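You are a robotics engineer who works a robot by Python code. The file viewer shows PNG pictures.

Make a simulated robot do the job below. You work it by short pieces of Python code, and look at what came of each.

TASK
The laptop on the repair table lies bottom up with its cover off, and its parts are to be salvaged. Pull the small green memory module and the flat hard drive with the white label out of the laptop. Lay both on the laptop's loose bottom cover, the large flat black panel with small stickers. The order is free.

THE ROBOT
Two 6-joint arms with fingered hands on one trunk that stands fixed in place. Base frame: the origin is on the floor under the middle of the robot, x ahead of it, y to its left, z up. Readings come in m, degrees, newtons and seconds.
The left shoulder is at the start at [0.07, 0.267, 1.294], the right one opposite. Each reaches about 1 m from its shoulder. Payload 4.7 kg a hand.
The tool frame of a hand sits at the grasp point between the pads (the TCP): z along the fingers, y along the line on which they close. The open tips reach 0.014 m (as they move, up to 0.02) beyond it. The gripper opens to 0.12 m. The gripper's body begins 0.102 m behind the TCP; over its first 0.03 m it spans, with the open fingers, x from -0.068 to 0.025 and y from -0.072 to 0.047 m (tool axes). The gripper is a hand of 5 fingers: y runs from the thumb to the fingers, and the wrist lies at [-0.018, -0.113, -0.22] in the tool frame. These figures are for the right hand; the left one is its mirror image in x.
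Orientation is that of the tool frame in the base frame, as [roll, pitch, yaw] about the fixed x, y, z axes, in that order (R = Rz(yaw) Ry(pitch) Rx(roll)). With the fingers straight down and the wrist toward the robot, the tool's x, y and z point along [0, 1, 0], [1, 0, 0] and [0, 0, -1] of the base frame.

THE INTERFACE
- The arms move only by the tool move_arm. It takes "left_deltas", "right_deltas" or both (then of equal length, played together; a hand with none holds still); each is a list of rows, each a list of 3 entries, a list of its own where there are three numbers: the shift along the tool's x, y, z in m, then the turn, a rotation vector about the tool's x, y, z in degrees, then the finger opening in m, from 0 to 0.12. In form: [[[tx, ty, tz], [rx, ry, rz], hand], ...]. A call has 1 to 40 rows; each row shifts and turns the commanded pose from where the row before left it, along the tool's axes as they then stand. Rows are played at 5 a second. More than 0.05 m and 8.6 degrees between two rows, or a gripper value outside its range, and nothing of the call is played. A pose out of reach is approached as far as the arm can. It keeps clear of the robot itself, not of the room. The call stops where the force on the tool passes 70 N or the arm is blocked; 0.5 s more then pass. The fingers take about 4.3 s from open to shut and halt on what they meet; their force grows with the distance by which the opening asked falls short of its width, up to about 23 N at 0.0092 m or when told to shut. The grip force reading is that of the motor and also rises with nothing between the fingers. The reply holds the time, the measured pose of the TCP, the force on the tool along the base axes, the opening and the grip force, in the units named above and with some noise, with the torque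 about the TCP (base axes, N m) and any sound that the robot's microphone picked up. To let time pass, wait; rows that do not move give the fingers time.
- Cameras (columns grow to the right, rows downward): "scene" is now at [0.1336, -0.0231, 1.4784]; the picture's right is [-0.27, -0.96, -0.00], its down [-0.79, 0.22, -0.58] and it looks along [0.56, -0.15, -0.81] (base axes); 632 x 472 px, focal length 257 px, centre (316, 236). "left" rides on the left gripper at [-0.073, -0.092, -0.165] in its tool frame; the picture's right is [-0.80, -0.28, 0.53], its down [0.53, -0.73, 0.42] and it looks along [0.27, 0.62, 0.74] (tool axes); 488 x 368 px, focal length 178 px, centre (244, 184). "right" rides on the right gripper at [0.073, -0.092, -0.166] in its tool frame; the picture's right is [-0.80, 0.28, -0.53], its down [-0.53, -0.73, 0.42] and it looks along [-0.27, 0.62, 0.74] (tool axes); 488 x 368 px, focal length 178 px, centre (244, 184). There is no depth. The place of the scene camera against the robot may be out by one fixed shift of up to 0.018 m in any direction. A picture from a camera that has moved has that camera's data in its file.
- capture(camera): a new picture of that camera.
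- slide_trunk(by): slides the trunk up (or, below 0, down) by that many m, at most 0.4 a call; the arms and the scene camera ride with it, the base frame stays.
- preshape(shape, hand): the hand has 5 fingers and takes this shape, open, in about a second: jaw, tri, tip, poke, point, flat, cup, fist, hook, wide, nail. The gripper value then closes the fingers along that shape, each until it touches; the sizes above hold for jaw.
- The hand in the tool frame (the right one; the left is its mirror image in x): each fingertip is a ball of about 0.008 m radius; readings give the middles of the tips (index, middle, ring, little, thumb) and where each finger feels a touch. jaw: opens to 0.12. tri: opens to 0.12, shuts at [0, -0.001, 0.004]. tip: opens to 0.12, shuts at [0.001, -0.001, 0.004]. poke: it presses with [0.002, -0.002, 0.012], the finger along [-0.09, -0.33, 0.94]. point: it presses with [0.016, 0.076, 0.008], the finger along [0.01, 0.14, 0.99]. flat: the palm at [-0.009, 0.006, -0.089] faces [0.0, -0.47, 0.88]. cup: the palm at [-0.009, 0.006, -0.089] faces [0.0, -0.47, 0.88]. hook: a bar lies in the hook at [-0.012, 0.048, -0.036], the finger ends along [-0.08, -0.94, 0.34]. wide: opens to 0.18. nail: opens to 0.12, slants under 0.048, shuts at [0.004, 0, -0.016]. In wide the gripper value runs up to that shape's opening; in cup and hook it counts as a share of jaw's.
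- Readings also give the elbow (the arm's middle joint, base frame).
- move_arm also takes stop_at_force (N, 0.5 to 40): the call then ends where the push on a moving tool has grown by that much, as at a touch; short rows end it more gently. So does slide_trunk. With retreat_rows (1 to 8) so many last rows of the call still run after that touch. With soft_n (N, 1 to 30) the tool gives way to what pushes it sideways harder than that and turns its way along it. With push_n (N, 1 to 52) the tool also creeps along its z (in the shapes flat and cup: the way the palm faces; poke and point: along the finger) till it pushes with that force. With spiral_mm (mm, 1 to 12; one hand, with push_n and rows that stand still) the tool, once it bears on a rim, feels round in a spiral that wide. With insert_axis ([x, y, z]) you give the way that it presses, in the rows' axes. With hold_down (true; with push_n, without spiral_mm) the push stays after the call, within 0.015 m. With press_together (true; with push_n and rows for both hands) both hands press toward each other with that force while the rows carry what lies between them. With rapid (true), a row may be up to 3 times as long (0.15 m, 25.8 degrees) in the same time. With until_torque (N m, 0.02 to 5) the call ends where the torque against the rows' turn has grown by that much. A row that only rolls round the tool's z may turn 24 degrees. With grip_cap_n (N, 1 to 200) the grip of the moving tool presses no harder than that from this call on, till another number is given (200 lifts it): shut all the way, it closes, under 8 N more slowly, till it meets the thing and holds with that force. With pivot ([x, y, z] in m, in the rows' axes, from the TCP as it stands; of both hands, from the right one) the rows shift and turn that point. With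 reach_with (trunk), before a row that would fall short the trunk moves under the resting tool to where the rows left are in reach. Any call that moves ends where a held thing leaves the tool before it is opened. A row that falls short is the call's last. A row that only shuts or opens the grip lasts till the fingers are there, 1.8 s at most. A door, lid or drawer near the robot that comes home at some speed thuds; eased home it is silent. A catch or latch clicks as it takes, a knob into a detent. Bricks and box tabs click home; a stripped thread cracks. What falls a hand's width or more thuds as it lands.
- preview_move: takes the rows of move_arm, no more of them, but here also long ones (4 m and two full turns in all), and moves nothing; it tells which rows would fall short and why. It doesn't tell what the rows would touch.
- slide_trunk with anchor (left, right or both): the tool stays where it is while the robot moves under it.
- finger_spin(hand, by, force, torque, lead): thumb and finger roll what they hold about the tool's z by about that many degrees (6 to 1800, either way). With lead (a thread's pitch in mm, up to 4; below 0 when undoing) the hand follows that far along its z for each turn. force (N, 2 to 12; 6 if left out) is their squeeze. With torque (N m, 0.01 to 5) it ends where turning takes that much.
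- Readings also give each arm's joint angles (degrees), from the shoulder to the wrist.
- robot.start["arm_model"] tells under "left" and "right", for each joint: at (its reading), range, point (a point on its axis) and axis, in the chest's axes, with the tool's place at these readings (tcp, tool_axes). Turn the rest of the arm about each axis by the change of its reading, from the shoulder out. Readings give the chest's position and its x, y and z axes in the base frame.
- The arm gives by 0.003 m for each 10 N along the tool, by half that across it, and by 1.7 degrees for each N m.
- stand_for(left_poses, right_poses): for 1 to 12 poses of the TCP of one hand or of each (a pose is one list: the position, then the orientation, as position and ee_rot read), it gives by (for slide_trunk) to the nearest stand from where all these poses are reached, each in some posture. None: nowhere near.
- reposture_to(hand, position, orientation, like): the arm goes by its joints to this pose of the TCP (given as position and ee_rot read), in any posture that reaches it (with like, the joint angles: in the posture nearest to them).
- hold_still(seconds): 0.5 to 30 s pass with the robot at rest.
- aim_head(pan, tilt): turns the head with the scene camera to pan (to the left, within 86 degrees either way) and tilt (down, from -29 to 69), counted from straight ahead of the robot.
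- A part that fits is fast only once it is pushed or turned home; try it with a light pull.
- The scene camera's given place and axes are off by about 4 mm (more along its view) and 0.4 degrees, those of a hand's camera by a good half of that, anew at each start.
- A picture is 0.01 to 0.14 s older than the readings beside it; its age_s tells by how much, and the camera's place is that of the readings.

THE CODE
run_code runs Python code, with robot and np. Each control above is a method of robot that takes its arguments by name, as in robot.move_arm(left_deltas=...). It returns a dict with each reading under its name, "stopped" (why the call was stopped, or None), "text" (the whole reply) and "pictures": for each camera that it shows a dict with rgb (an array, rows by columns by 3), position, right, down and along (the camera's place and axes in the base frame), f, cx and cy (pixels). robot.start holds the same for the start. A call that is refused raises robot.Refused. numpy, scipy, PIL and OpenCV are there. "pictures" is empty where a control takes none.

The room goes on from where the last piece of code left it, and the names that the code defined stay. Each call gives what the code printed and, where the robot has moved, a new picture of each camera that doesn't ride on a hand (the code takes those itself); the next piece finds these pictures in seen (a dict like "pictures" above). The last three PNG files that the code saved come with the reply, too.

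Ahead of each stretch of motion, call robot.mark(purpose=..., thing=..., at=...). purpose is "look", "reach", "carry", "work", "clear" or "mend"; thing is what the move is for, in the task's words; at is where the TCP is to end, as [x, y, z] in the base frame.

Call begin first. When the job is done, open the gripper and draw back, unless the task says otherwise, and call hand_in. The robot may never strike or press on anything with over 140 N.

Request:
begin()

```text
The code runs in /workdir/runs/start0.
clock: 0.0
left_position: [0.4476, 0.4067, 0.9491]
left_ee_rot: [-180.0, -0.1, 90.0]
left_ft_force: [0.3, 0.0, 0.2]
left_torque: [0.01, -0.04, -0.02]
left_gripper_width: 0.12
left_grip_force: 0.1
left_shape: jaw
left_fingertips: [[-0.0073, 0.0679, 0.0045], [0.0127, 0.0679, 0.0052], [0.0334, 0.0698, -0.0003], [0.0508, 0.0666, -0.0221], [0.0007, -0.069, 0.0031]]
left_joint angles: [-0.9, 53.0, 0.0, 140.2, 39.2, -88.3, 37.6]
left_elbow: [0.0959, 0.6103, 1.0348]
right_position: [0.4086, -0.581, 0.939]
right_ee_rot: [-179.9, -0.1, 90.1]
right_ft_force: [-0.4, -0.8, 1.2]
right_torque: [-0.01, 0.03, -0.03]
right_gripper_width: 0.1194
right_grip_force: 0.0
right_shape: jaw
right_fingertips: [[0.007, 0.0682, 0.0036], [-0.0126, 0.068, 0.0053], [-0.0336, 0.0685, 0.0004], [-0.051, 0.0668, -0.0224], [0.0001, -0.0692, 0.0031]]
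right_joint angles: [-36.3, 98.0, 0.0, 121.9, 41.5, -26.2, 56.4]
right_elbow: [0.0426, -0.6898, 1.3522]
trunk travel left (down, up): [-0.77, 0.17]
chest position: [0.0024, 0.0, 1.2936]
chest axes: [[1.0, 0.0002, -0.0018], [-0.0002, 1.0, 0.0006], [0.0018, -0.0006, 1.0]]
head pan, tilt: [-15.4, 54.5]
at 0 s; pictures: scene
```

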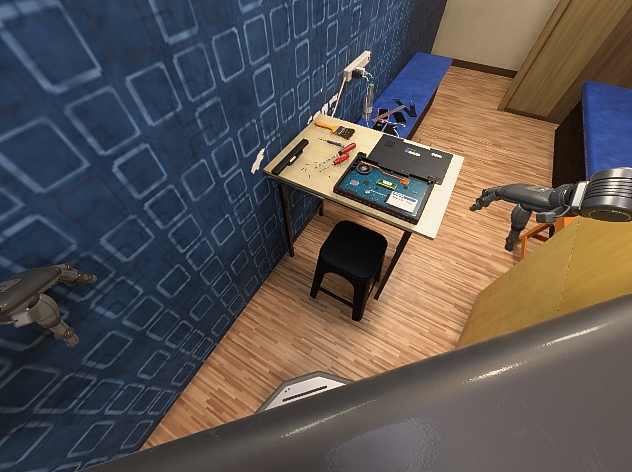

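```python
from PIL import Image
import json
s=robot.start
print(s.keys())
print(s['arm_model'])
p=s['pictures']['scene']
print({k:v for k,v in p.items() if k!='rgb'})
im=Image.fromarray(p['rgb'])
im.crop((260,100,480,250)).resize((1320,900),Image.LANCZOS).save('a.png')
for c in ['left','right']:
    r=robot.capture(camera=c)
    q=r['pictures'][c]
    Image.fromarray(q['rgb']).resize((976,736),Image.LANCZOS).save(c+'.png')
    print({k:v for k,v in q.items() if k!='rgb'})
```

```text
dict_keys(['stopped', 'text', 'clock', 'left_position', 'left_ee_rot', 'left_ft_force', 'left_torque', 'left_gripper_width', 'left_grip_force', 'left_shape', 'left_fingertips', 'left_joint angles', 'left_elbow', 'right_position', 'right_ee_rot', 'right_ft_force', 'right_torque', 'right_gripper_width', 'right_grip_force', 'right_shape', 'right_fingertips', 'right_joint angles', 'right_elbow', 'trunk travel left (down, up)', 'chest position', 'chest axes', 'head pan, tilt', 'pictures', 'arm_model'])
{'left': {'at': [-0.93, 52.97, 0.0, 140.24, 39.18, -88.28, 37.65], 'range': [[-66.0, 170.0], [-23.0, 147.0], [0.0, 0.0], [2.0, 144.0], [-164.0, 164.0], [-115.0, 115.0], [-172.0, 172.0]], 'point': [[0.0676, 0.192, 0.0003], [0.0673, 0.2676, 0.0003], [0.0657, 0.3698, -0.0769], [0.0945, 0.6084, -0.2574], [0.1868, 0.5614, -0.2228], [0.3306, 0.4261, -0.1221], [0.3639, 0.4261, -0.1659]], 'axis': [[0.0005, -0.9555, -0.295], [0.9999, 0.0048, -0.0137], [0.0, 0.0, 0.0], [-0.0081, -0.6027, -0.7979], [-0.6488, 0.6103, -0.4545], [-0.4869, -0.7919, -0.3684], [-0.6039, 0.0005, 0.7971]], 'slides': [False, False, False, False, False, False, False], 'tcp': [0.4446, 0.4081, -0.3421], 'tool_axes': [[0.0001, 1.0, -0.0006], [1.0, -0.0001, 0.0026], [0.0026, -0.0006, -1.0]]}, 'right': {'at': [-36.32, 97.95, 0.0, 121.86, 41.5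, -26.2, 56.45], 'range': [[-66.0, 170.0], [-23.0, 147.0], [0.0, 0.0], [2.0, 144.0], [-164.0, 164.0], [-115.0, 115.0], [-172.0, 172.0]], 'point': [[0.0676, -0.1905, 0.0006], [0.0544, -0.2648, 0.0047], [0.0422, -0.3904, 0.0263], [0.0398, -0.6893, 0.0584], [0.1277, -0.6808, -0.0059], [0.2908, -0.599, -0.1318], [0.324, -0.599, -0.1757]], 'axis': [[-0.0005, -0.9552, 0.2961], [-0.8068, 0.1754, 0.5642], [0.0, 0.0, 0.0], [0.5831, 0.0822, 0.8082], [0.7356, 0.369, -0.5682], [0.6652, -0.5519, 0.5028], [0.6034, 0.0009, -0.7974]], 'slides': [False, False, False, False, False, False, False], 'tcp': [0.4046, -0.581, -0.3519], 'tool_axes': [[-0.0012, 1.0, 0.0002], [1.0, 0.0012, 0.002], [0.002, 0.0002, -1.0]]}}
{'position': array([ 0.1336, -0.0231,  1.4784]), 'right': array([-2.656e-01, -9.641e-01, -1.000e-04]), 'down': array([-0.7855,  0.2165, -0.5797]), 'along': array([ 0.5589, -0.1539, -0.8148]), 'f': 256.7, 'cx': 316.0, 'cy': 236.0, 'age_s': 0.023}
{'position': array([0.3567, 0.3345, 1.1177]), 'right': array([-0.2794, -0.8028, -0.5268]), 'down': array([-0.734 ,  0.5323, -0.4219]), 'along': array([ 0.619 ,  0.2688, -0.738 ]), 'f': 177.6, 'cx': 244.0, 'cy': 184.0, 'age_s': 0.046}
{'position': array([ 0.3154, -0.5105,  1.1051]), 'right': array([ 0.2804, -0.8044,  0.5237]), 'down': array([-0.7331, -0.5317, -0.424 ]), 'along': array([ 0.6195, -0.2651, -0.7389]), 'f': 177.6, 'cx': 244.0, 'cy': 184.0, 'age_s': 0.03}
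at 0 s; pictures: a.png, left.png, right.png
```

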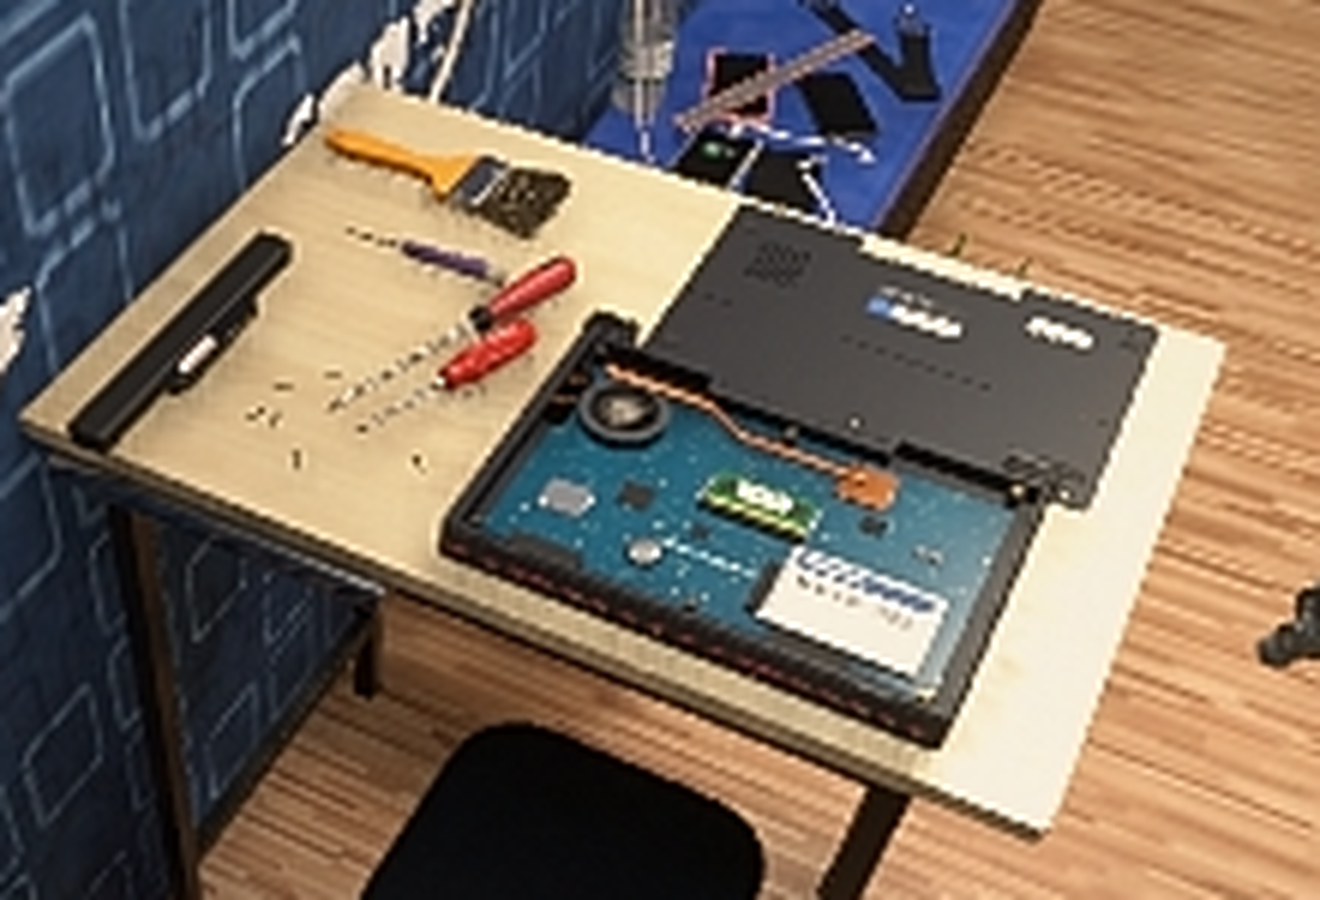

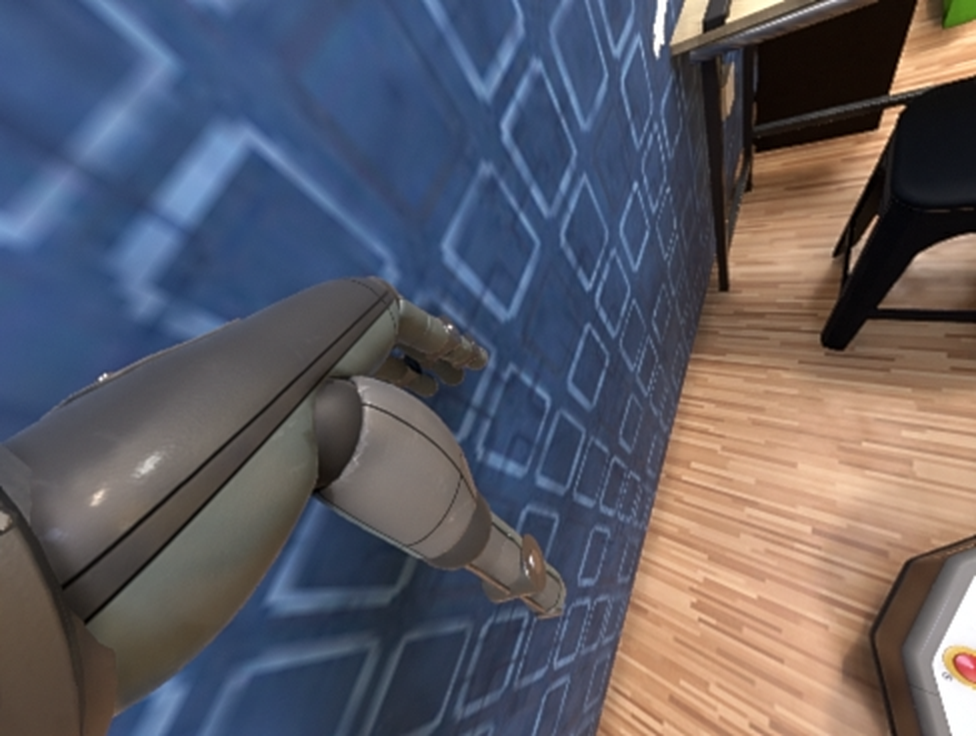

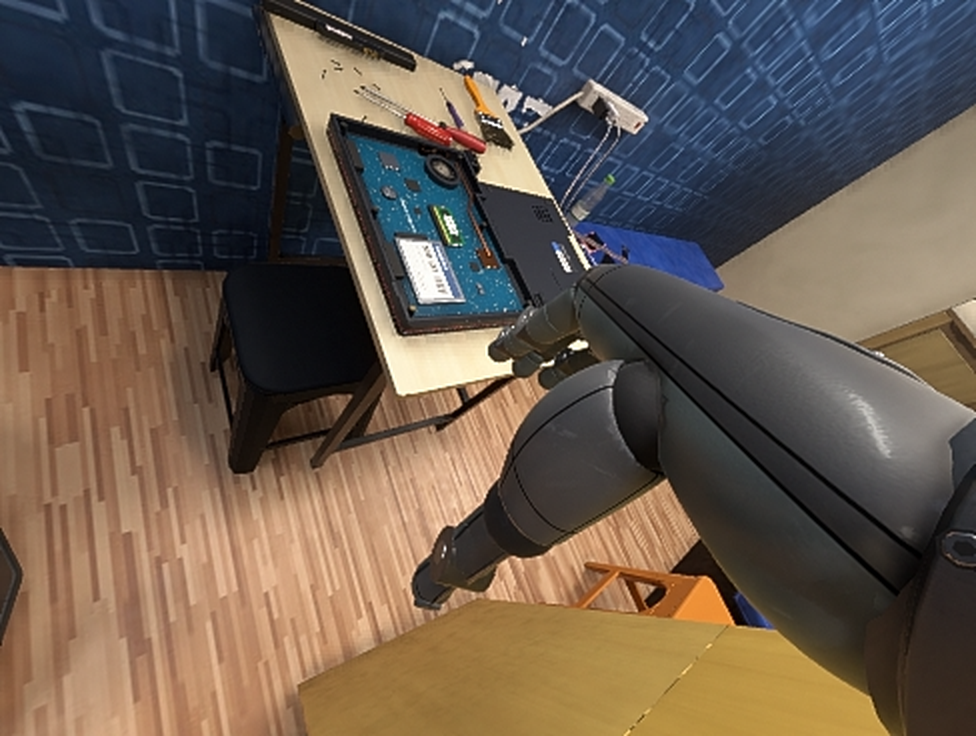

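```python
from PIL import ImageDraw
from scipy.spatial.transform import Rotation as Rot
import cv2
def cap(c,n=1):
    ps=[robot.capture(camera=c)['pictures'][c] for _ in range(n)]
    q=dict(ps[-1]); q['rgb']=np.mean([p['rgb'].astype(float) for p in ps],0).round().astype(np.uint8)
    for k in ['position','right','down','along']: q[k]=np.mean([np.array(p[k]) for p in ps],0)
    return q
def ray(q,u,v):
    d=np.array(q['along'])+np.array(q['right'])*(u-q['cx'])/q['f']+np.array(q['down'])*(v-q['cy'])/q['f']
    return np.array(q['position']),d/np.linalg.norm(d)
def onz(q,u,v,z):
    o,d=ray(q,u,v); return o+d*(z-o[2])/d[2]
def proj(q,P):
    d=np.array(P)-q['position']; z=d@q['along']
    return np.array([q['cx']+q['f']*(d@q['right'])/z,q['cy']+q['f']*(d@q['down'])/z])
def tri(*obs):
    A=np.zeros((3,3));b=np.zeros(3)
    for q,u,v in obs:
        o,d=ray(q,u,v);M=np.eye(3)-np.outer(d,d);A+=M;b+=M@o
    P=np.linalg.solve(A,b)
    return P,[np.round(proj(q,P)-[u,v],1) for q,u,v in obs]
def zoom(q,box,s,name,step=10,pts=None,gamma=1.0):
    x0,y0,x1,y1=box
    a=q['rgb']
    if gamma!=1: a=(255*(a/255.)**gamma).astype(np.uint8)
    im=Image.fromarray(a).crop(box).resize((int((x1-x0)*s),int((y1-y0)*s)),Image.BICUBIC)
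    d=ImageDraw.Draw(im)
    for x in range((x0//step+1)*step,x1,step):
        d.line([((x-x0)*s,0),((x-x0)*s,8)],fill=(255,255,0)); d.text(((x-x0)*s+2,8),str(x),fill=(255,255,0))
    for y in range((y0//step+1)*step,y1,step):
        d.line([(0,(y-y0)*s),(8,(y-y0)*s)],fill=(255,255,0)); d.text((10,(y-y0)*s-4),str(y),fill=(255,255,0))
    if pts is not None:
        for P in pts:
            u,v=proj(q,P); u=(u-x0)*s; v=(v-y0)*s
            d.ellipse([u-3,v-3,u+3,v+3],outline=(255,0,255))
    im.save(name)
S0=cap('scene',8); R0=cap('right',8)
zoom(S0,(325,125,470,245),8,'a.png',gamma=.8)
zoom(R0,(155,45,300,205),7,'b.png',gamma=.8)
```

```text
at 0 s; pictures: a.png, b.png
```

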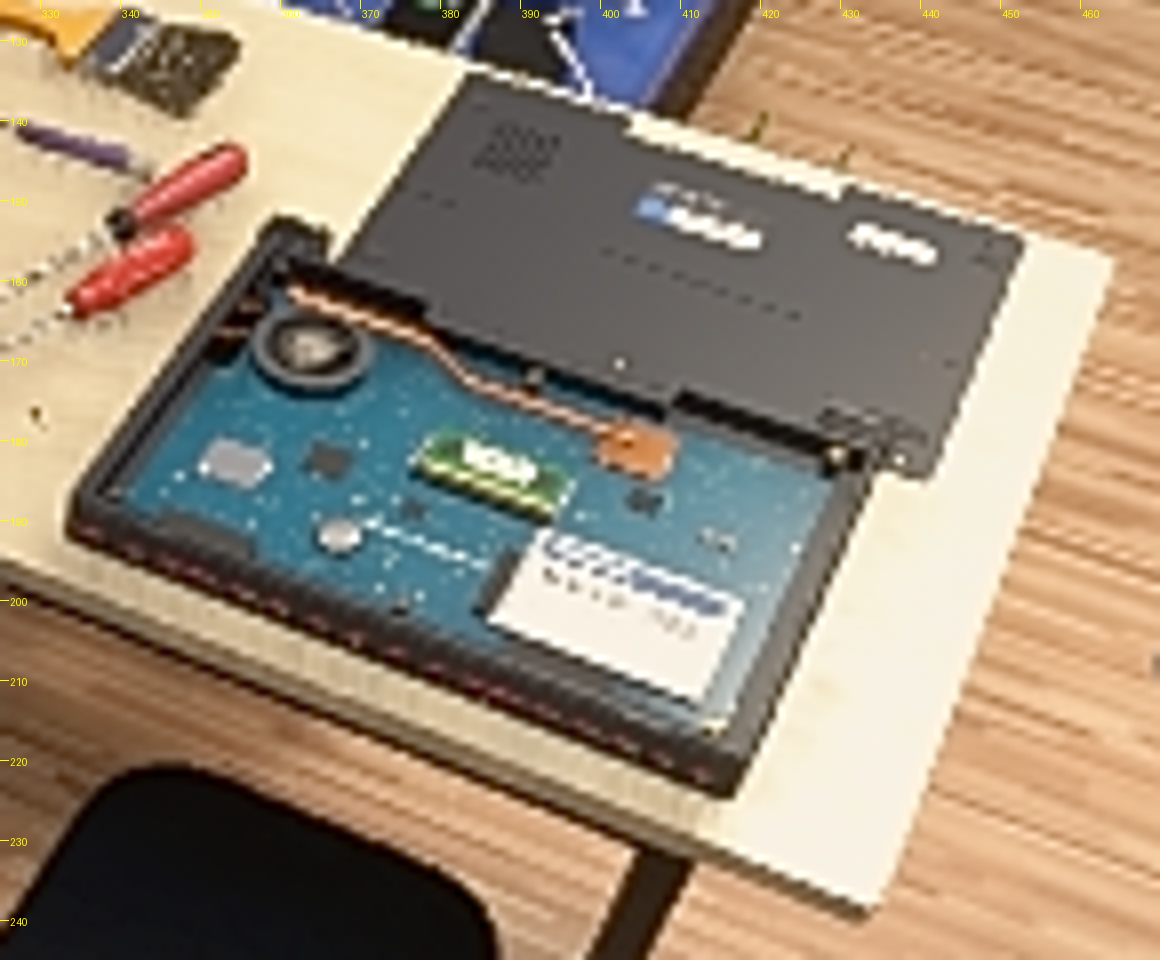

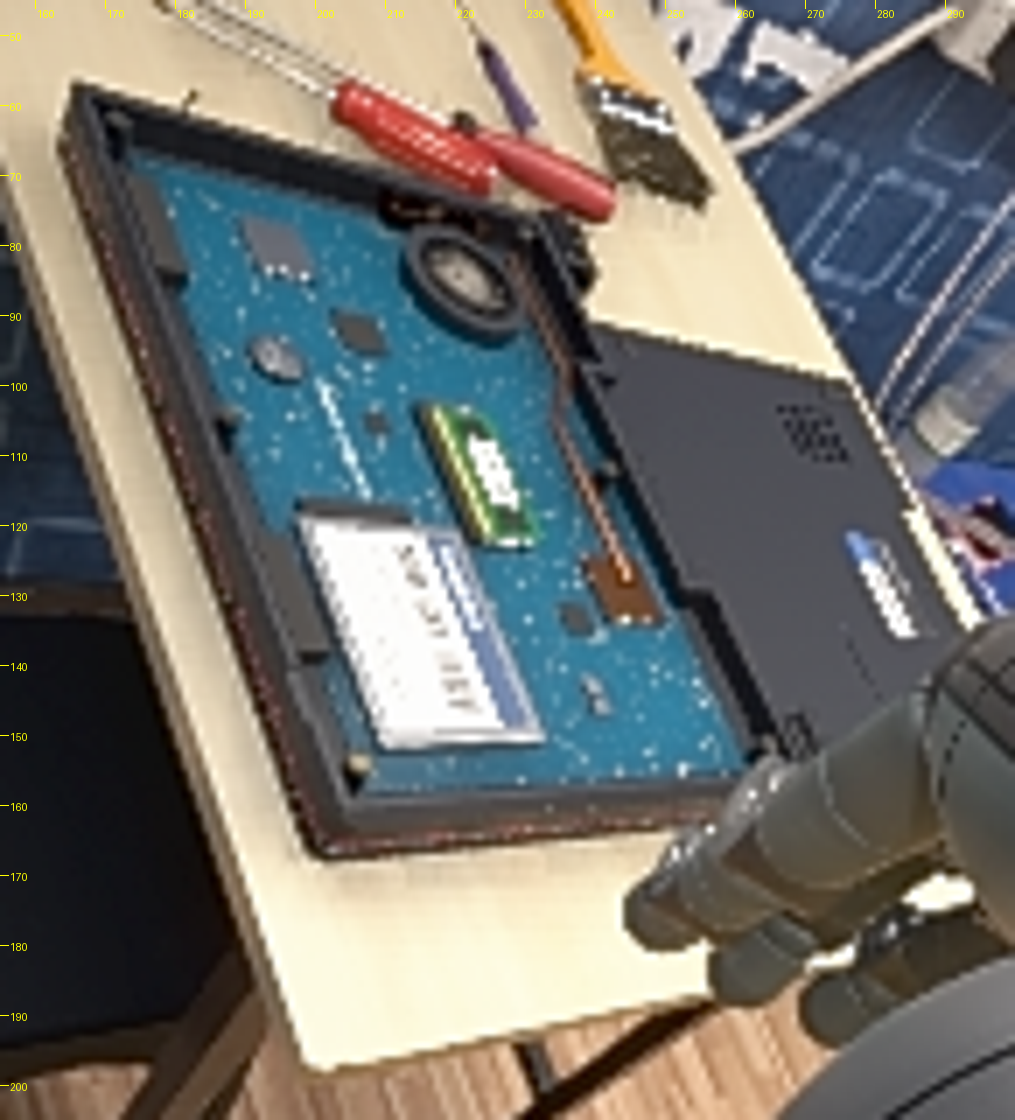

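```python
np.set_printoptions(precision=4,suppress=True)
def zs(x,y): return (S0,325+x/8,125+y/8)
def zr(x,y): return (R0,155+x/7,45+y/7)
pairs={'table NR':((875,906),(312,1070)),
'hdd FL':((541,529),(457,526)),'hdd FR':((744,600),(545,741)),'hdd NR':((702,697),(385,748)),'hdd NL':((488,621),(298,516)),
'ram label':((500,460),(492,470)),'coin':((340,535),(277,357)),'fan':((312,348),(462,273)),'chip':((236,463),(278,248)),
'boss NR':((713,725),(358,765)),'cover FL':((468,72),(848,382)),'sticker':((652,208),(858,547)),'lap NL':((72,497),(78,88)),'cpu':((636,450),(622,590))}
PP={}
for k,(a,b) in pairs.items():
    P,e=tri(zs(*a),zr(*b));PP[k]=P;print(k,P,e)
```

```text
table NR [ 0.5122 -0.5522  0.7498] [array([0.2, 0.8]), array([ 0.7, -1. ])]
hdd FL [ 0.7393 -0.494   0.7769] [array([-0. ,  0.2]), array([ 0.2, -0.1])]
hdd FR [ 0.6729 -0.5668  0.7728] [array([-0.1,  0.6]), array([ 0.7, -0.5])]
hdd NR [ 0.6216 -0.5177  0.7752] [array([-0. ,  0.8]), array([ 0.9, -0.8])]
hdd NL [ 0.6926 -0.446   0.7739] [array([-0. ,  0.4]), array([ 0.4, -0.3])]
ram label [ 0.7854 -0.493   0.7778] [array([-0.2,  0.6]), array([ 0.7, -0.4])]
coin [ 0.7634 -0.4012  0.773 ] [array([-0.1,  0.4]), array([ 0.5, -0.3])]
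fan [ 0.8829 -0.4323  0.7831] [array([-0.1,  0.4]), array([ 0.4, -0.3])]
chip [ 0.8238 -0.3706  0.7728] [array([-0.1,  0.4]), array([ 0.4, -0.3])]
boss NR [ 0.6042 -0.5129  0.7784] [array([-0. ,  0.6]), array([ 0.7, -0.6])]
cover FL [ 1.1302 -0.6369  0.7512] [array([0., 0.]), array([0., 0.])]
sticker [ 0.9759 -0.6793  0.7532] [array([-0.2,  0.4]), array([ 0.4, -0.2])]
lap NL [ 0.8155 -0.2827  0.7797] [array([-0.1,  0.5]), array([ 0.5, -0.4])]
cpu [ 0.7815 -0.5665  0.7711] [array([-0.1,  0.4]), array([ 0.4, -0.2])]
at 0 s; pictures: none, as the robot has not moved
```

```python
U=np.array([-0.69,-0.724,0]);U/=np.linalg.norm(U);V=np.array([-U[1],U[0],0]);Z=np.array([0,0,1.])
print(U,V)
O=np.array([0.6816,-0.506,0]) # hdd centre
def L(u,v,z): return O+U*u+V*v+Z*z
def toL(P): P=np.array(P)-O; return np.array([P@U,P@V,P[2]])
def ortho(q,z,ur,vr,res,name,gamma=0.8,step=0.02):
    us=np.arange(ur[0],ur[1],res);vs=np.arange(vr[1],vr[0],-res)
    uu,vv=np.meshgrid(us,vs)
    P=O+uu[...,None]*U+vv[...,None]*V+Z*z
    d=P-q['position'];zz=d@q['along']
    mx=(q['cx']+q['f']*(d@q['right'])/zz-0.5).astype(np.float32);my=(q['cy']+q['f']*(d@q['down'])/zz-0.5).astype(np.float32)
    a=cv2.remap(q['rgb'],mx,my,cv2.INTER_CUBIC)
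    a=(255*(a/255.)**gamma).astype(np.uint8)
    im=Image.fromarray(a);dr=ImageDraw.Draw(im)
    for u in np.arange(np.ceil(ur[0]/step)*step,ur[1],step):
        x=(u-ur[0])/res;dr.line([(x,0),(x,8)],fill=(255,255,0));dr.text((x+2,8),'%d'%round(u*1000),fill=(255,0,0))
    for v in np.arange(np.ceil(vr[0]/step)*step,vr[1],step):
        y=(vr[1]-v)/res;dr.line([(0,y),(8,y)],fill=(255,255,0));dr.text((10,y-4),'%d'%round(v*1000),fill=(255,0,0))
    im.save(name)
ortho(S0,0.775,(-0.32,0.14),(-0.1,0.45),0.0005,'a.png')
ortho(R0,0.775,(-0.32,0.14),(-0.1,0.25),0.0005,'b.png')
for k in PP: print(k,toL(PP[k]))
for yaw in [90,46,20,0,-44,136]:
  for nm,P in [('hdd',L(0,0,0.775)),('ram',PP['ram label']),('cover',L(0,0.24,0.76)),('cover2',L(-0.1,0.24,0.76))]:
    try:
        r=robot.stand_for(right_poses=[list(P)+[180,0,yaw]]);print(yaw,nm,r['text'])
    except Exception as e: print(yaw,nm,e)
```

```text
[-0.6899 -0.7239  0.    ] [ 0.7239 -0.6899  0.    ]
table NR [ 0.1503 -0.0908  0.7498]
hdd FL [-0.0485  0.0335  0.7769]
hdd FR [0.05   0.0357 0.7728]
hdd NR [ 0.0498 -0.0354  0.7752]
hdd NL [-0.051  -0.0334  0.7739]
ram label [-0.081   0.0661  0.7778]
coin [-0.1323 -0.0131  0.773 ]
fan [-0.1922  0.0949  0.7831]
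chip [-0.1961  0.0095  0.7728]
boss NR [ 0.0584 -0.0512  0.7784]
cover FL [-0.2148  0.415   0.7512]
sticker [-0.0776  0.3326  0.7532]
lap NL [-0.2541 -0.0571  0.7797]
cpu [-0.0251  0.114   0.7711]
90 hdd by: -0.1
90 ram by: -0.3
90 cover by: None
90 cover2 by: None
46 hdd by: -0.1
46 ram by: -0.3
46 cover by: None
46 cover2 by: None
20 hdd by: -0.2
20 ram by: -0.3
20 cover by: None
20 cover2 by: None
0 hdd by: -0.1
0 ram by: None
0 cover by: None
0 cover2 by: None
-44 hdd by: None
-44 ram by: None
-44 cover by: None
-44 cover2 by: None
136 hdd by: -0.3
136 ram by: None
136 cover by: None
136 cover2 by: None
at 0 s; pictures: scene, a.png, b.png
```

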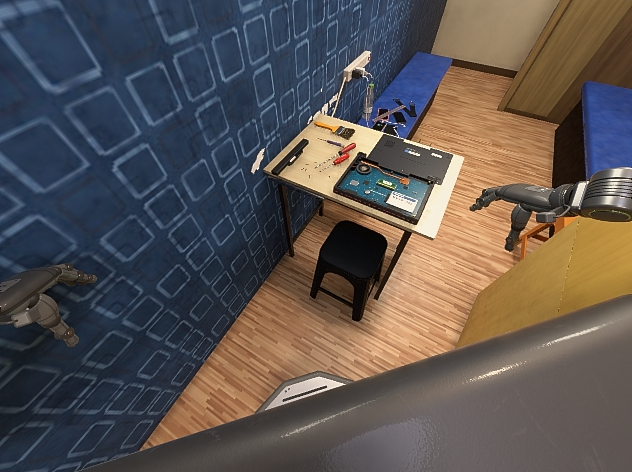

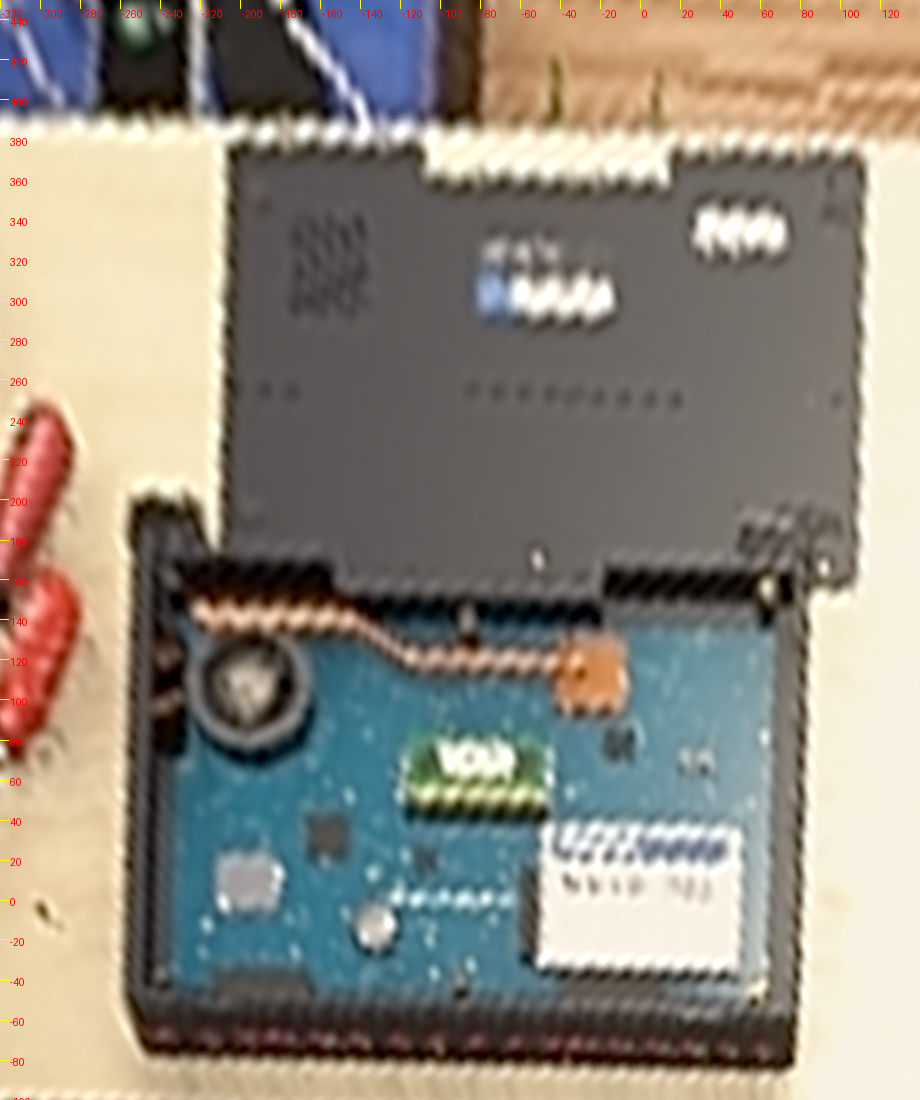

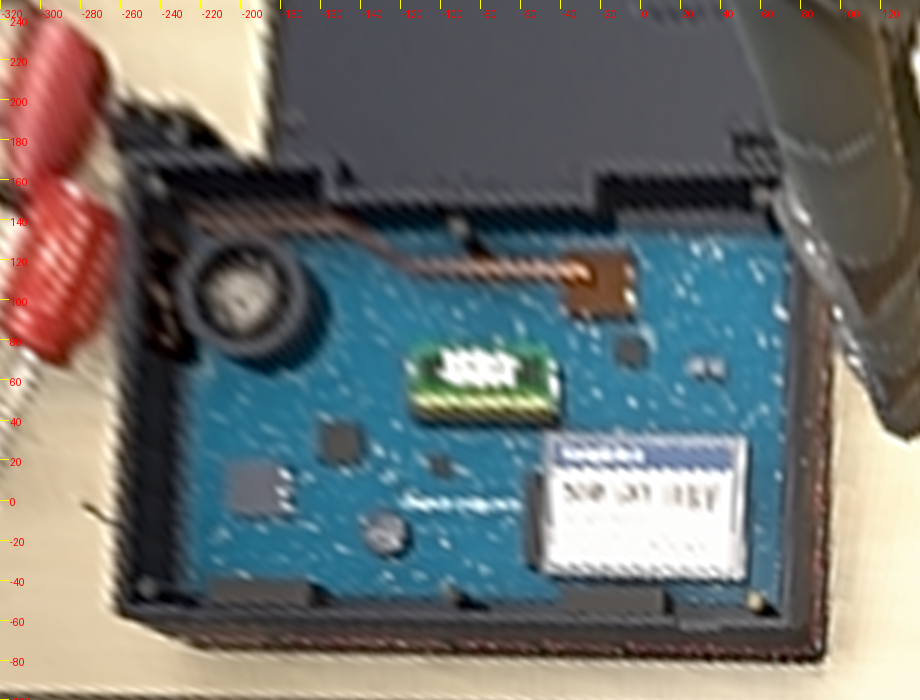

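```python
from scipy.optimize import least_squares
AM=robot.start['arm_model']['right']
at=np.array(AM['at']);pt=np.array(AM['point']);ax=np.array(AM['axis']);rg=np.array(AM['range'])
idx=[0,1,3,4,5,6]
def fk(q,chest,CA=None):
    R=np.eye(3);t=np.zeros(3);pts=[]
    for i in range(7):
        pts.append(R@pt[i]+t)
        if i==2: continue
        Ri=Rot.from_rotvec(ax[i]/np.linalg.norm(ax[i])*np.radians(q[i]-at[i])).as_matrix()
        t=t+R@(pt[i]-Ri@pt[i]);R=R@Ri
    CA=np.array(robot.start['chest axes']).T if CA is None else CA
    return CA@(R@np.array(AM['tcp'])+t)+chest, CA@R@np.array(AM['tool_axes']).T, (CA@np.array(pts).T).T+chest
C0=np.array(robot.start['chest position'])
print(fk(at,C0))
def ik(P,R,dz,q0=None):
    q0=at.copy() if q0 is None else np.array(q0,float)
    def f(x):
        q=np.zeros(7);q[idx]=x
        p,r,_=fk(q,C0+[0,0,dz])
        return np.r_[(p-P)*1000,np.degrees(Rot.from_matrix(r@R.T).as_rotvec())*3]
    s=least_squares(f,np.clip(q0[idx],rg[idx,0]+.01,rg[idx,1]-.01),bounds=(rg[idx,0],rg[idx,1]),max_nfev=60)
    q=np.zeros(7);q[idx]=s.x
    return q,np.linalg.norm(s.fun)
def Rm(yaw,lean=0,side=0):
    # lean>0: fingers lean toward tool +y
    return (Rot.from_euler('xyz',[180,0,yaw],degrees=True)*Rot.from_euler('x',-lean,degrees=True)*Rot.from_euler('y',side,degrees=True)).as_matrix()
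print(Rm(46.4,10))
for nm,P in [('hdd',L(0,0,0.775)),('ram',L(-0.081,0.066,0.778)),('c_hdd',L(0.04,0.24,0.765)),('c_ram',L(-0.07,0.23,0.76))]:
    for lean in [0,10,20]:
        for dz in [-0.2,-0.3,-0.36]:
            q,e=ik(P,Rm(46.4,lean),dz);print(nm,lean,dz,q.round(0),round(e,1),fk(q,C0+[0,0,dz])[2][3].round(3))
ortho(S0,0.753,(-0.32,0.18),(-0.1,0.45),0.0005,'a.png')
```

```text
(array([ 0.4065, -0.5807,  0.9406]), array([[-0.0014,  1.    ,  0.0002],
       [ 1.    ,  0.0014,  0.0008],
       [ 0.0008,  0.0002, -1.    ]]), array([[ 0.07  , -0.1905,  1.294 ],
       [ 0.0569, -0.2648,  1.298 ],
       [ 0.0447, -0.3904,  1.3196],
       [ 0.0424, -0.6893,  1.3515],
       [ 0.1302, -0.6808,  1.2871],
       [ 0.2931, -0.5989,  1.1609],
       [ 0.3262, -0.5988,  1.117 ]]))
[[ 0.6896  0.7132  0.1258]
 [ 0.7242 -0.6791 -0.1198]
 [-0.      0.1736 -0.9848]]
hdd 0 -0.2 [  31.   37.    0.   99.   11. -103.   46.] 0.0 [ 0.314 -0.5    0.824]
hdd 0 -0.3 [  39.   42.    0.  101.   17. -113.   47.] 0.0 [ 0.351 -0.521  0.783]
hdd 0 -0.36 [  43.   47.    0.  102.   23. -115.   48.] 9.4 [ 0.362 -0.539  0.763]
hdd 10 -0.2 [ 27.  34.   0. 104.   0. -98.  46.] 0.0 [ 0.293 -0.485  0.797]
hdd 10 -0.3 [  35.   40.    0.  108.    7. -109.   46.] 0.0 [ 0.335 -0.511  0.755]
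hdd 10 -0.36 [  41.   43.    0.  108.   10. -115.   45.] 0.0 [ 0.36  -0.521  0.736]
hdd 20 -0.2 [ 23.  30.   0. 108. -11. -91.  45.] 0.0 [ 0.27  -0.464  0.768]
hdd 20 -0.3 [  31.   36.    0.  113.   -5. -103.   44.] 0.0 [ 0.317 -0.495  0.723]
hdd 20 -0.36 [  37.   40.    0.  114.   -1. -110.   43.] 0.0 [ 0.346 -0.509  0.704]
ram 0 -0.2 [ 43.  31.   0.  76.   4. -93.  42.] 0.0 [ 0.393 -0.443  0.862]
ram 0 -0.3 [  50.   35.    0.   79.    7. -103.   40.] 0.0 [ 0.421 -0.455  0.814]
ram 0 -0.36 [  55.   37.    0.   79.    8. -108.   39.] 0.0 [ 0.438 -0.458  0.792]
ram 10 -0.2 [ 39.  28.   0.  83.  -5. -89.  43.] 0.0 [ 0.372 -0.433  0.831]
ram 10 -0.3 [ 46.  32.   0.  87.  -1. -99.  40.] 0.0 [ 0.404 -0.449  0.782]
ram 10 -0.36 [  51.   35.    0.   87.    0. -104.   39.] 0.0 [ 0.424 -0.454  0.759]
ram 20 -0.2 [ 35.  25.   0.  88. -15. -82.  44.] 0.0 [ 0.35  -0.419  0.801]
ram 20 -0.3 [ 42.  30.   0.  93. -11. -93.  41.] 0.0 [ 0.386 -0.438  0.749]
ram 20 -0.36 [ 47.  32.   0.  94.  -8. -99.  39.] 0.0 [ 0.409 -0.446  0.725]
c_hdd 0 -0.2 [ 62.  43.   0.  19.  14. -56.  23.] 0.0 [ 0.444 -0.484  1.011]
c_hdd 0 -0.3 [ 64.  46.   0.  31.  15. -69.  23.] 0.0 [ 0.439 -0.5    0.935]
c_hdd 0 -0.36 [ 68.  48.   0.  30.  14. -74.  21.] 0.0 [ 0.444 -0.5    0.91 ]
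c_hdd 10 -0.2 [ 48.  42.   0.  44.   9. -59.  33.] 0.0 [ 0.398 -0.505  0.933]
c_hdd 10 -0.3 [ 53.  46.   0.  50.  12. -69.  30.] 0.0 [ 0.405 -0.52   0.872]
c_hdd 10 -0.36 [ 57.  48.   0.  51.  13. -74.  28.] 0.0 [ 0.414 -0.523  0.844]
c_hdd 20 -0.2 [ 42.  41.   0.  54.   1. -55.  41.] 0.0 [ 0.368 -0.509  0.892]
c_hdd 20 -0.3 [ 46.  45.   0.  61.   6. -65.  37.] 0.0 [ 0.378 -0.528  0.832]
c_hdd 20 -0.36 [ 50.  48.   0.  63.   8. -71.  34.] 0.0 [ 0.389 -0.534  0.802]
c_ram 0 -0.2 [ 69.  35.   0.  10.   4. -48.  32.] 14.2 [ 0.482 -0.42   1.033]
c_ram 0 -0.3 [ 76.  37.   0.  10.   4. -57.  28.] 6.9 [ 0.488 -0.422  0.992]
c_ram 0 -0.36 [ 81.  39.   0.  10.   4. -62.  26.] 6.7 [ 0.489 -0.421  0.967]
c_ram 10 -0.2 [ 61.  33.   0.  26.  -2. -52.  38.] 0.0 [ 0.463 -0.428  0.975]
c_ram 10 -0.3 [ 63.  37.   0.  37.   1. -65.  34.] 0.0 [ 0.463 -0.444  0.9  ]
c_ram 10 -0.36 [ 67.  38.   0.  38.   2. -70.  32.] 0.0 [ 0.469 -0.447  0.87 ]
c_ram 20 -0.2 [ 52.  32.   0.  42. -11. -52.  45.] 0.0 [ 0.432 -0.435  0.914]
c_ram 20 -0.3 [ 55.  35.   0.  51.  -6. -64.  40.] 0.0 [ 0.439 -0.451  0.846]
c_ram 20 -0.36 [ 59.  37.   0.  53.  -4. -69.  37.] 0.0 [ 0.448 -0.456  0.815]
at 0 s; pictures: a.png
```

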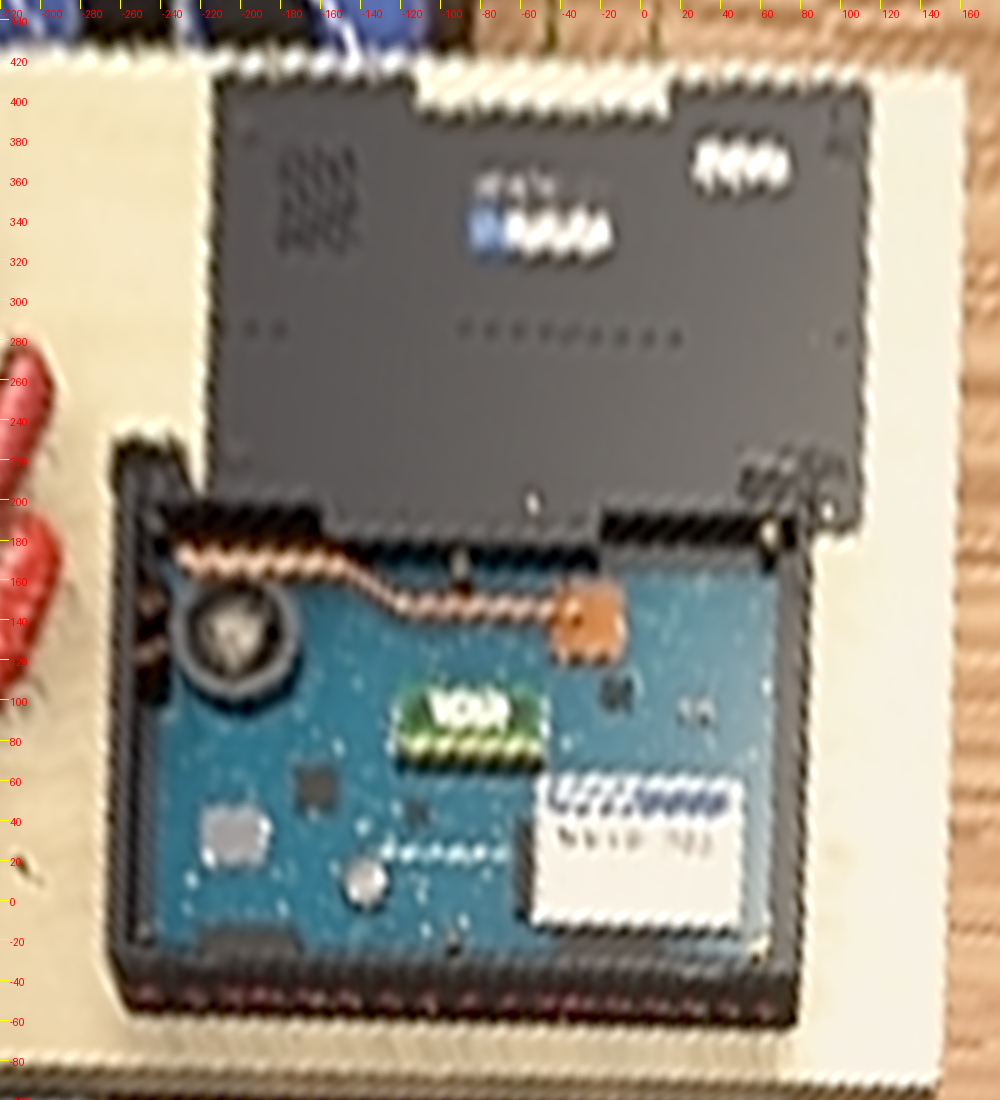

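```python
print('desk corner',tri((S0,478,294),(R0,149.5,343)))
print('desk corner2',tri((S0,579,219),(R0,238,299.5)))
last=robot.start
def pose(r=None):
    r=r or last
    return np.array(r['right_position']),Rot.from_euler('xyz',r['right_ee_rot'],degrees=True).as_matrix()
def rows_from(P0,Ra,poses):
    rows=[]
    for P,R,g in poses:
        rows.append([(Ra.T@(P-P0)).tolist(),np.degrees(Rot.from_matrix(Ra.T@R).as_rotvec()).tolist(),float(g)])
        P0,Ra=P,R
    return rows
def line(P0,Ra,P1,Rb,g0,g1,n,smooth=True):
    rv=Rot.from_matrix(Ra.T@Rb).as_rotvec();out=[]
    for i in range(1,n+1):
        t=i/n
        s=(1-np.cos(np.pi*t))/2 if smooth else t
        out.append((P0+(P1-P0)*s,Ra@Rot.from_rotvec(rv*s).as_matrix(),g0+(g1-g0)*t))
    return out
def show(r):
    global last
    last=r
    print('\n'.join(l for l in r['text'].split('\n') if not l.startswith('left_') and not l.startswith('chest axes') and not l.startswith('head')))
    F=np.array(r['right_ft_force']);print('L:',toL(r['right_position']),'F uvz',np.round([F@U,F@V,F[2]],1))
P0,Ra=pose()
H=L(0.02,0.0,0.87)
ps=line(P0,Ra,H,Rm(46.4),.12,.12,12)
print(robot.preview_move(right_deltas=rows_from(P0,Ra,ps))['text'])
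for dz in [0,-0.1,-0.15,-0.2,-0.25]:
    q,e=ik(H,Rm(46.4),dz);print(dz,q.round(0),round(e,1),fk(q,C0+[0,0,dz])[2][3].round(3))
    q,e=ik(P0,Ra,dz);print('   start',dz,q.round(0),round(e,1),fk(q,C0+[0,0,dz])[2][3].round(3))
for u,v in [(0.04,0.24),(0.05,0.23),(-0.05,0.22)]:
  for lean in [0,5,10,15]:
    print(u,v,lean,robot.stand_for(right_poses=[list(L(u,v,0.765))+list(Rot.from_matrix(Rm(46.4,lean)).as_euler('xyz',degrees=True))])['text'])
```

```text
desk corner (array([ 0.2835, -0.578 ,  0.7589]), [array([6.3, 2.9]), array([ -0.6, -14.9])])
desk corner2 (array([ 0.2893, -0.4845,  1.1632]), [array([-13.3,  -7.4]), array([  0.1, -63.4])])
every row is in reach
right fingertips at the last pose, as now bent (base frame): [[0.72, -0.563, 0.868], [0.706, -0.578, 0.867], [0.693, -0.593, 0.872], [0.679, -0.604, 0.894], [0.616, -0.474, 0.869]]
0 [ 23.  33.   0.  93.   7. -90.  46.] 0.0 [ 0.266 -0.486  0.98 ]
   start 0 [-35.  96.   0. 122.  45. -28.  52.] 0.0 [ 0.037 -0.691  1.339]
-0.1 [  28.   39.    0.  100.   13. -102.   47.] 0.0 [ 0.297 -0.516  0.925]
   start -0.1 [-25. 110.   0. 123.  67. -40.  47.] 46.4 [ 0.099 -0.671  1.327]
-0.15 [  32.   42.    0.  102.   16. -107.   48.] 0.0 [ 0.315 -0.529  0.903]
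   start -0.15 [-14. 110.   0. 121.  80. -52.  38.] 60.8 [ 0.101 -0.669  1.283]
-0.2 [  36.   45.    0.  103.   20. -112.   48.] 0.0 [ 0.333 -0.539  0.884]
   start -0.2 [ -4. 110.   0. 119.  89. -63.  32.] 69.2 [ 0.102 -0.668  1.239]
-0.25 [  40.   48.    0.  103.   24. -115.   49.] 4.1 [ 0.346 -0.551  0.867]
   start -0.25 [  5. 110.   0. 115.  96. -73.  27.] 72.4 [ 0.102 -0.666  1.194]
0.04 0.24 0 by: None
0.04 0.24 5 by: None
0.04 0.24 10 by: None
0.04 0.24 15 by: None
0.05 0.23 0 by: None
0.05 0.23 5 by: None
0.05 0.23 10 by: None
0.05 0.23 15 by: -0.3
-0.05 0.22 0 by: None
-0.05 0.22 5 by: None
-0.05 0.22 10 by: None
-0.05 0.22 15 by: None
at 0 s; pictures: scene
```

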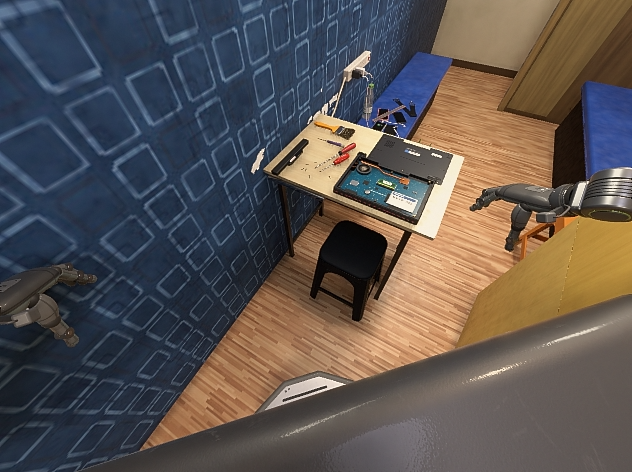

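```python
zoom(S0,(430,170,632,370),5,'a.png',step=20)
zoom(R0,(130,260,420,368),4,'b.png',step=20)
for uv in [(478,294),(455,347),(524,258),(579,219)]: print('S',uv,onz(S0,*uv,0),onz(S0,*uv,0.75))
for uv in [(149.5,343),(152,367),(235,300),(385,314)]: print('R',uv,onz(R0,*uv,0),onz(R0,*uv,0.75))
for u,v,lean in [(0.04,0.24,0),(0.04,0.24,10),(-0.05,0.23,10),(-0.05,0.23,0)]:
    print(u,v,lean,robot.preview_move(right_deltas=rows_from(P0,Ra,[(H,Rm(46.4),.12),(L(u,v,0.765+0.25),Rm(46.4,lean),.12)]))['text'])
```

```text
S (478, 294) [ 0.4678 -1.1382  0.    ] [ 0.2983 -0.5725  0.75  ]
S (455, 347) [ 0.2382 -0.8311  0.    ] [ 0.1852 -0.4212  0.75  ]
S (524, 258) [ 0.6062 -1.5904  0.    ] [ 0.3664 -0.7953  0.75  ]
S (579, 219) [ 0.7786 -2.224   0.    ] [ 0.4514 -1.1075  0.75  ]
R (149.5, 343) [ 0.1683 -0.7582  0.    ] [ 0.2681 -0.5901  0.75  ]
R (152, 367) [ 0.1007 -0.8131  0.    ] [ 0.2464 -0.6077  0.75  ]
R (235, 300) [ 0.4495 -1.1165  0.    ] [ 0.3585 -0.7052  0.75  ]
R (385, 314) [ 0.8483 -2.766   0.    ] [ 0.4866 -1.2352  0.75  ]
0.04 0.24 0 every row is in reach
right fingertips at the last pose, as now bent (base frame): [[0.88, -0.743, 1.013], [0.866, -0.758, 1.012], [0.853, -0.773, 1.017], [0.839, -0.784, 1.039], [0.776, -0.654, 1.014]]
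0.04 0.24 10 every row is in reach
right fingertips at the last pose, as now bent (base frame): [[0.879, -0.743, 1.025], [0.866, -0.758, 1.024], [0.852, -0.772, 1.029], [0.835, -0.781, 1.051], [0.777, -0.655, 1.002]]
-0.05 0.23 10 every row is in reach
right fingertips at the last pose, as now bent (base frame): [[0.934, -0.671, 1.025], [0.921, -0.686, 1.024], [0.907, -0.7, 1.029], [0.89, -0.709, 1.051], [0.832, -0.583, 1.002]]
-0.05 0.23 0 right hand would fall short: row 2 (row 2: the arm is stretched; short by 0.006 m and 0.0 degrees; the last pose is in reach with the trunk moved by -0.05 m; with reach_with the robot looks for a place from which the rows are in reach)
right fingertips at the last pose, as now bent (base frame): [[0.935, -0.671, 1.013], [0.921, -0.686, 1.012], [0.908, -0.701, 1.017], [0.894, -0.712, 1.039], [0.831, -0.582, 1.014]]
at 0 s; pictures: scene, a.png, b.png
```

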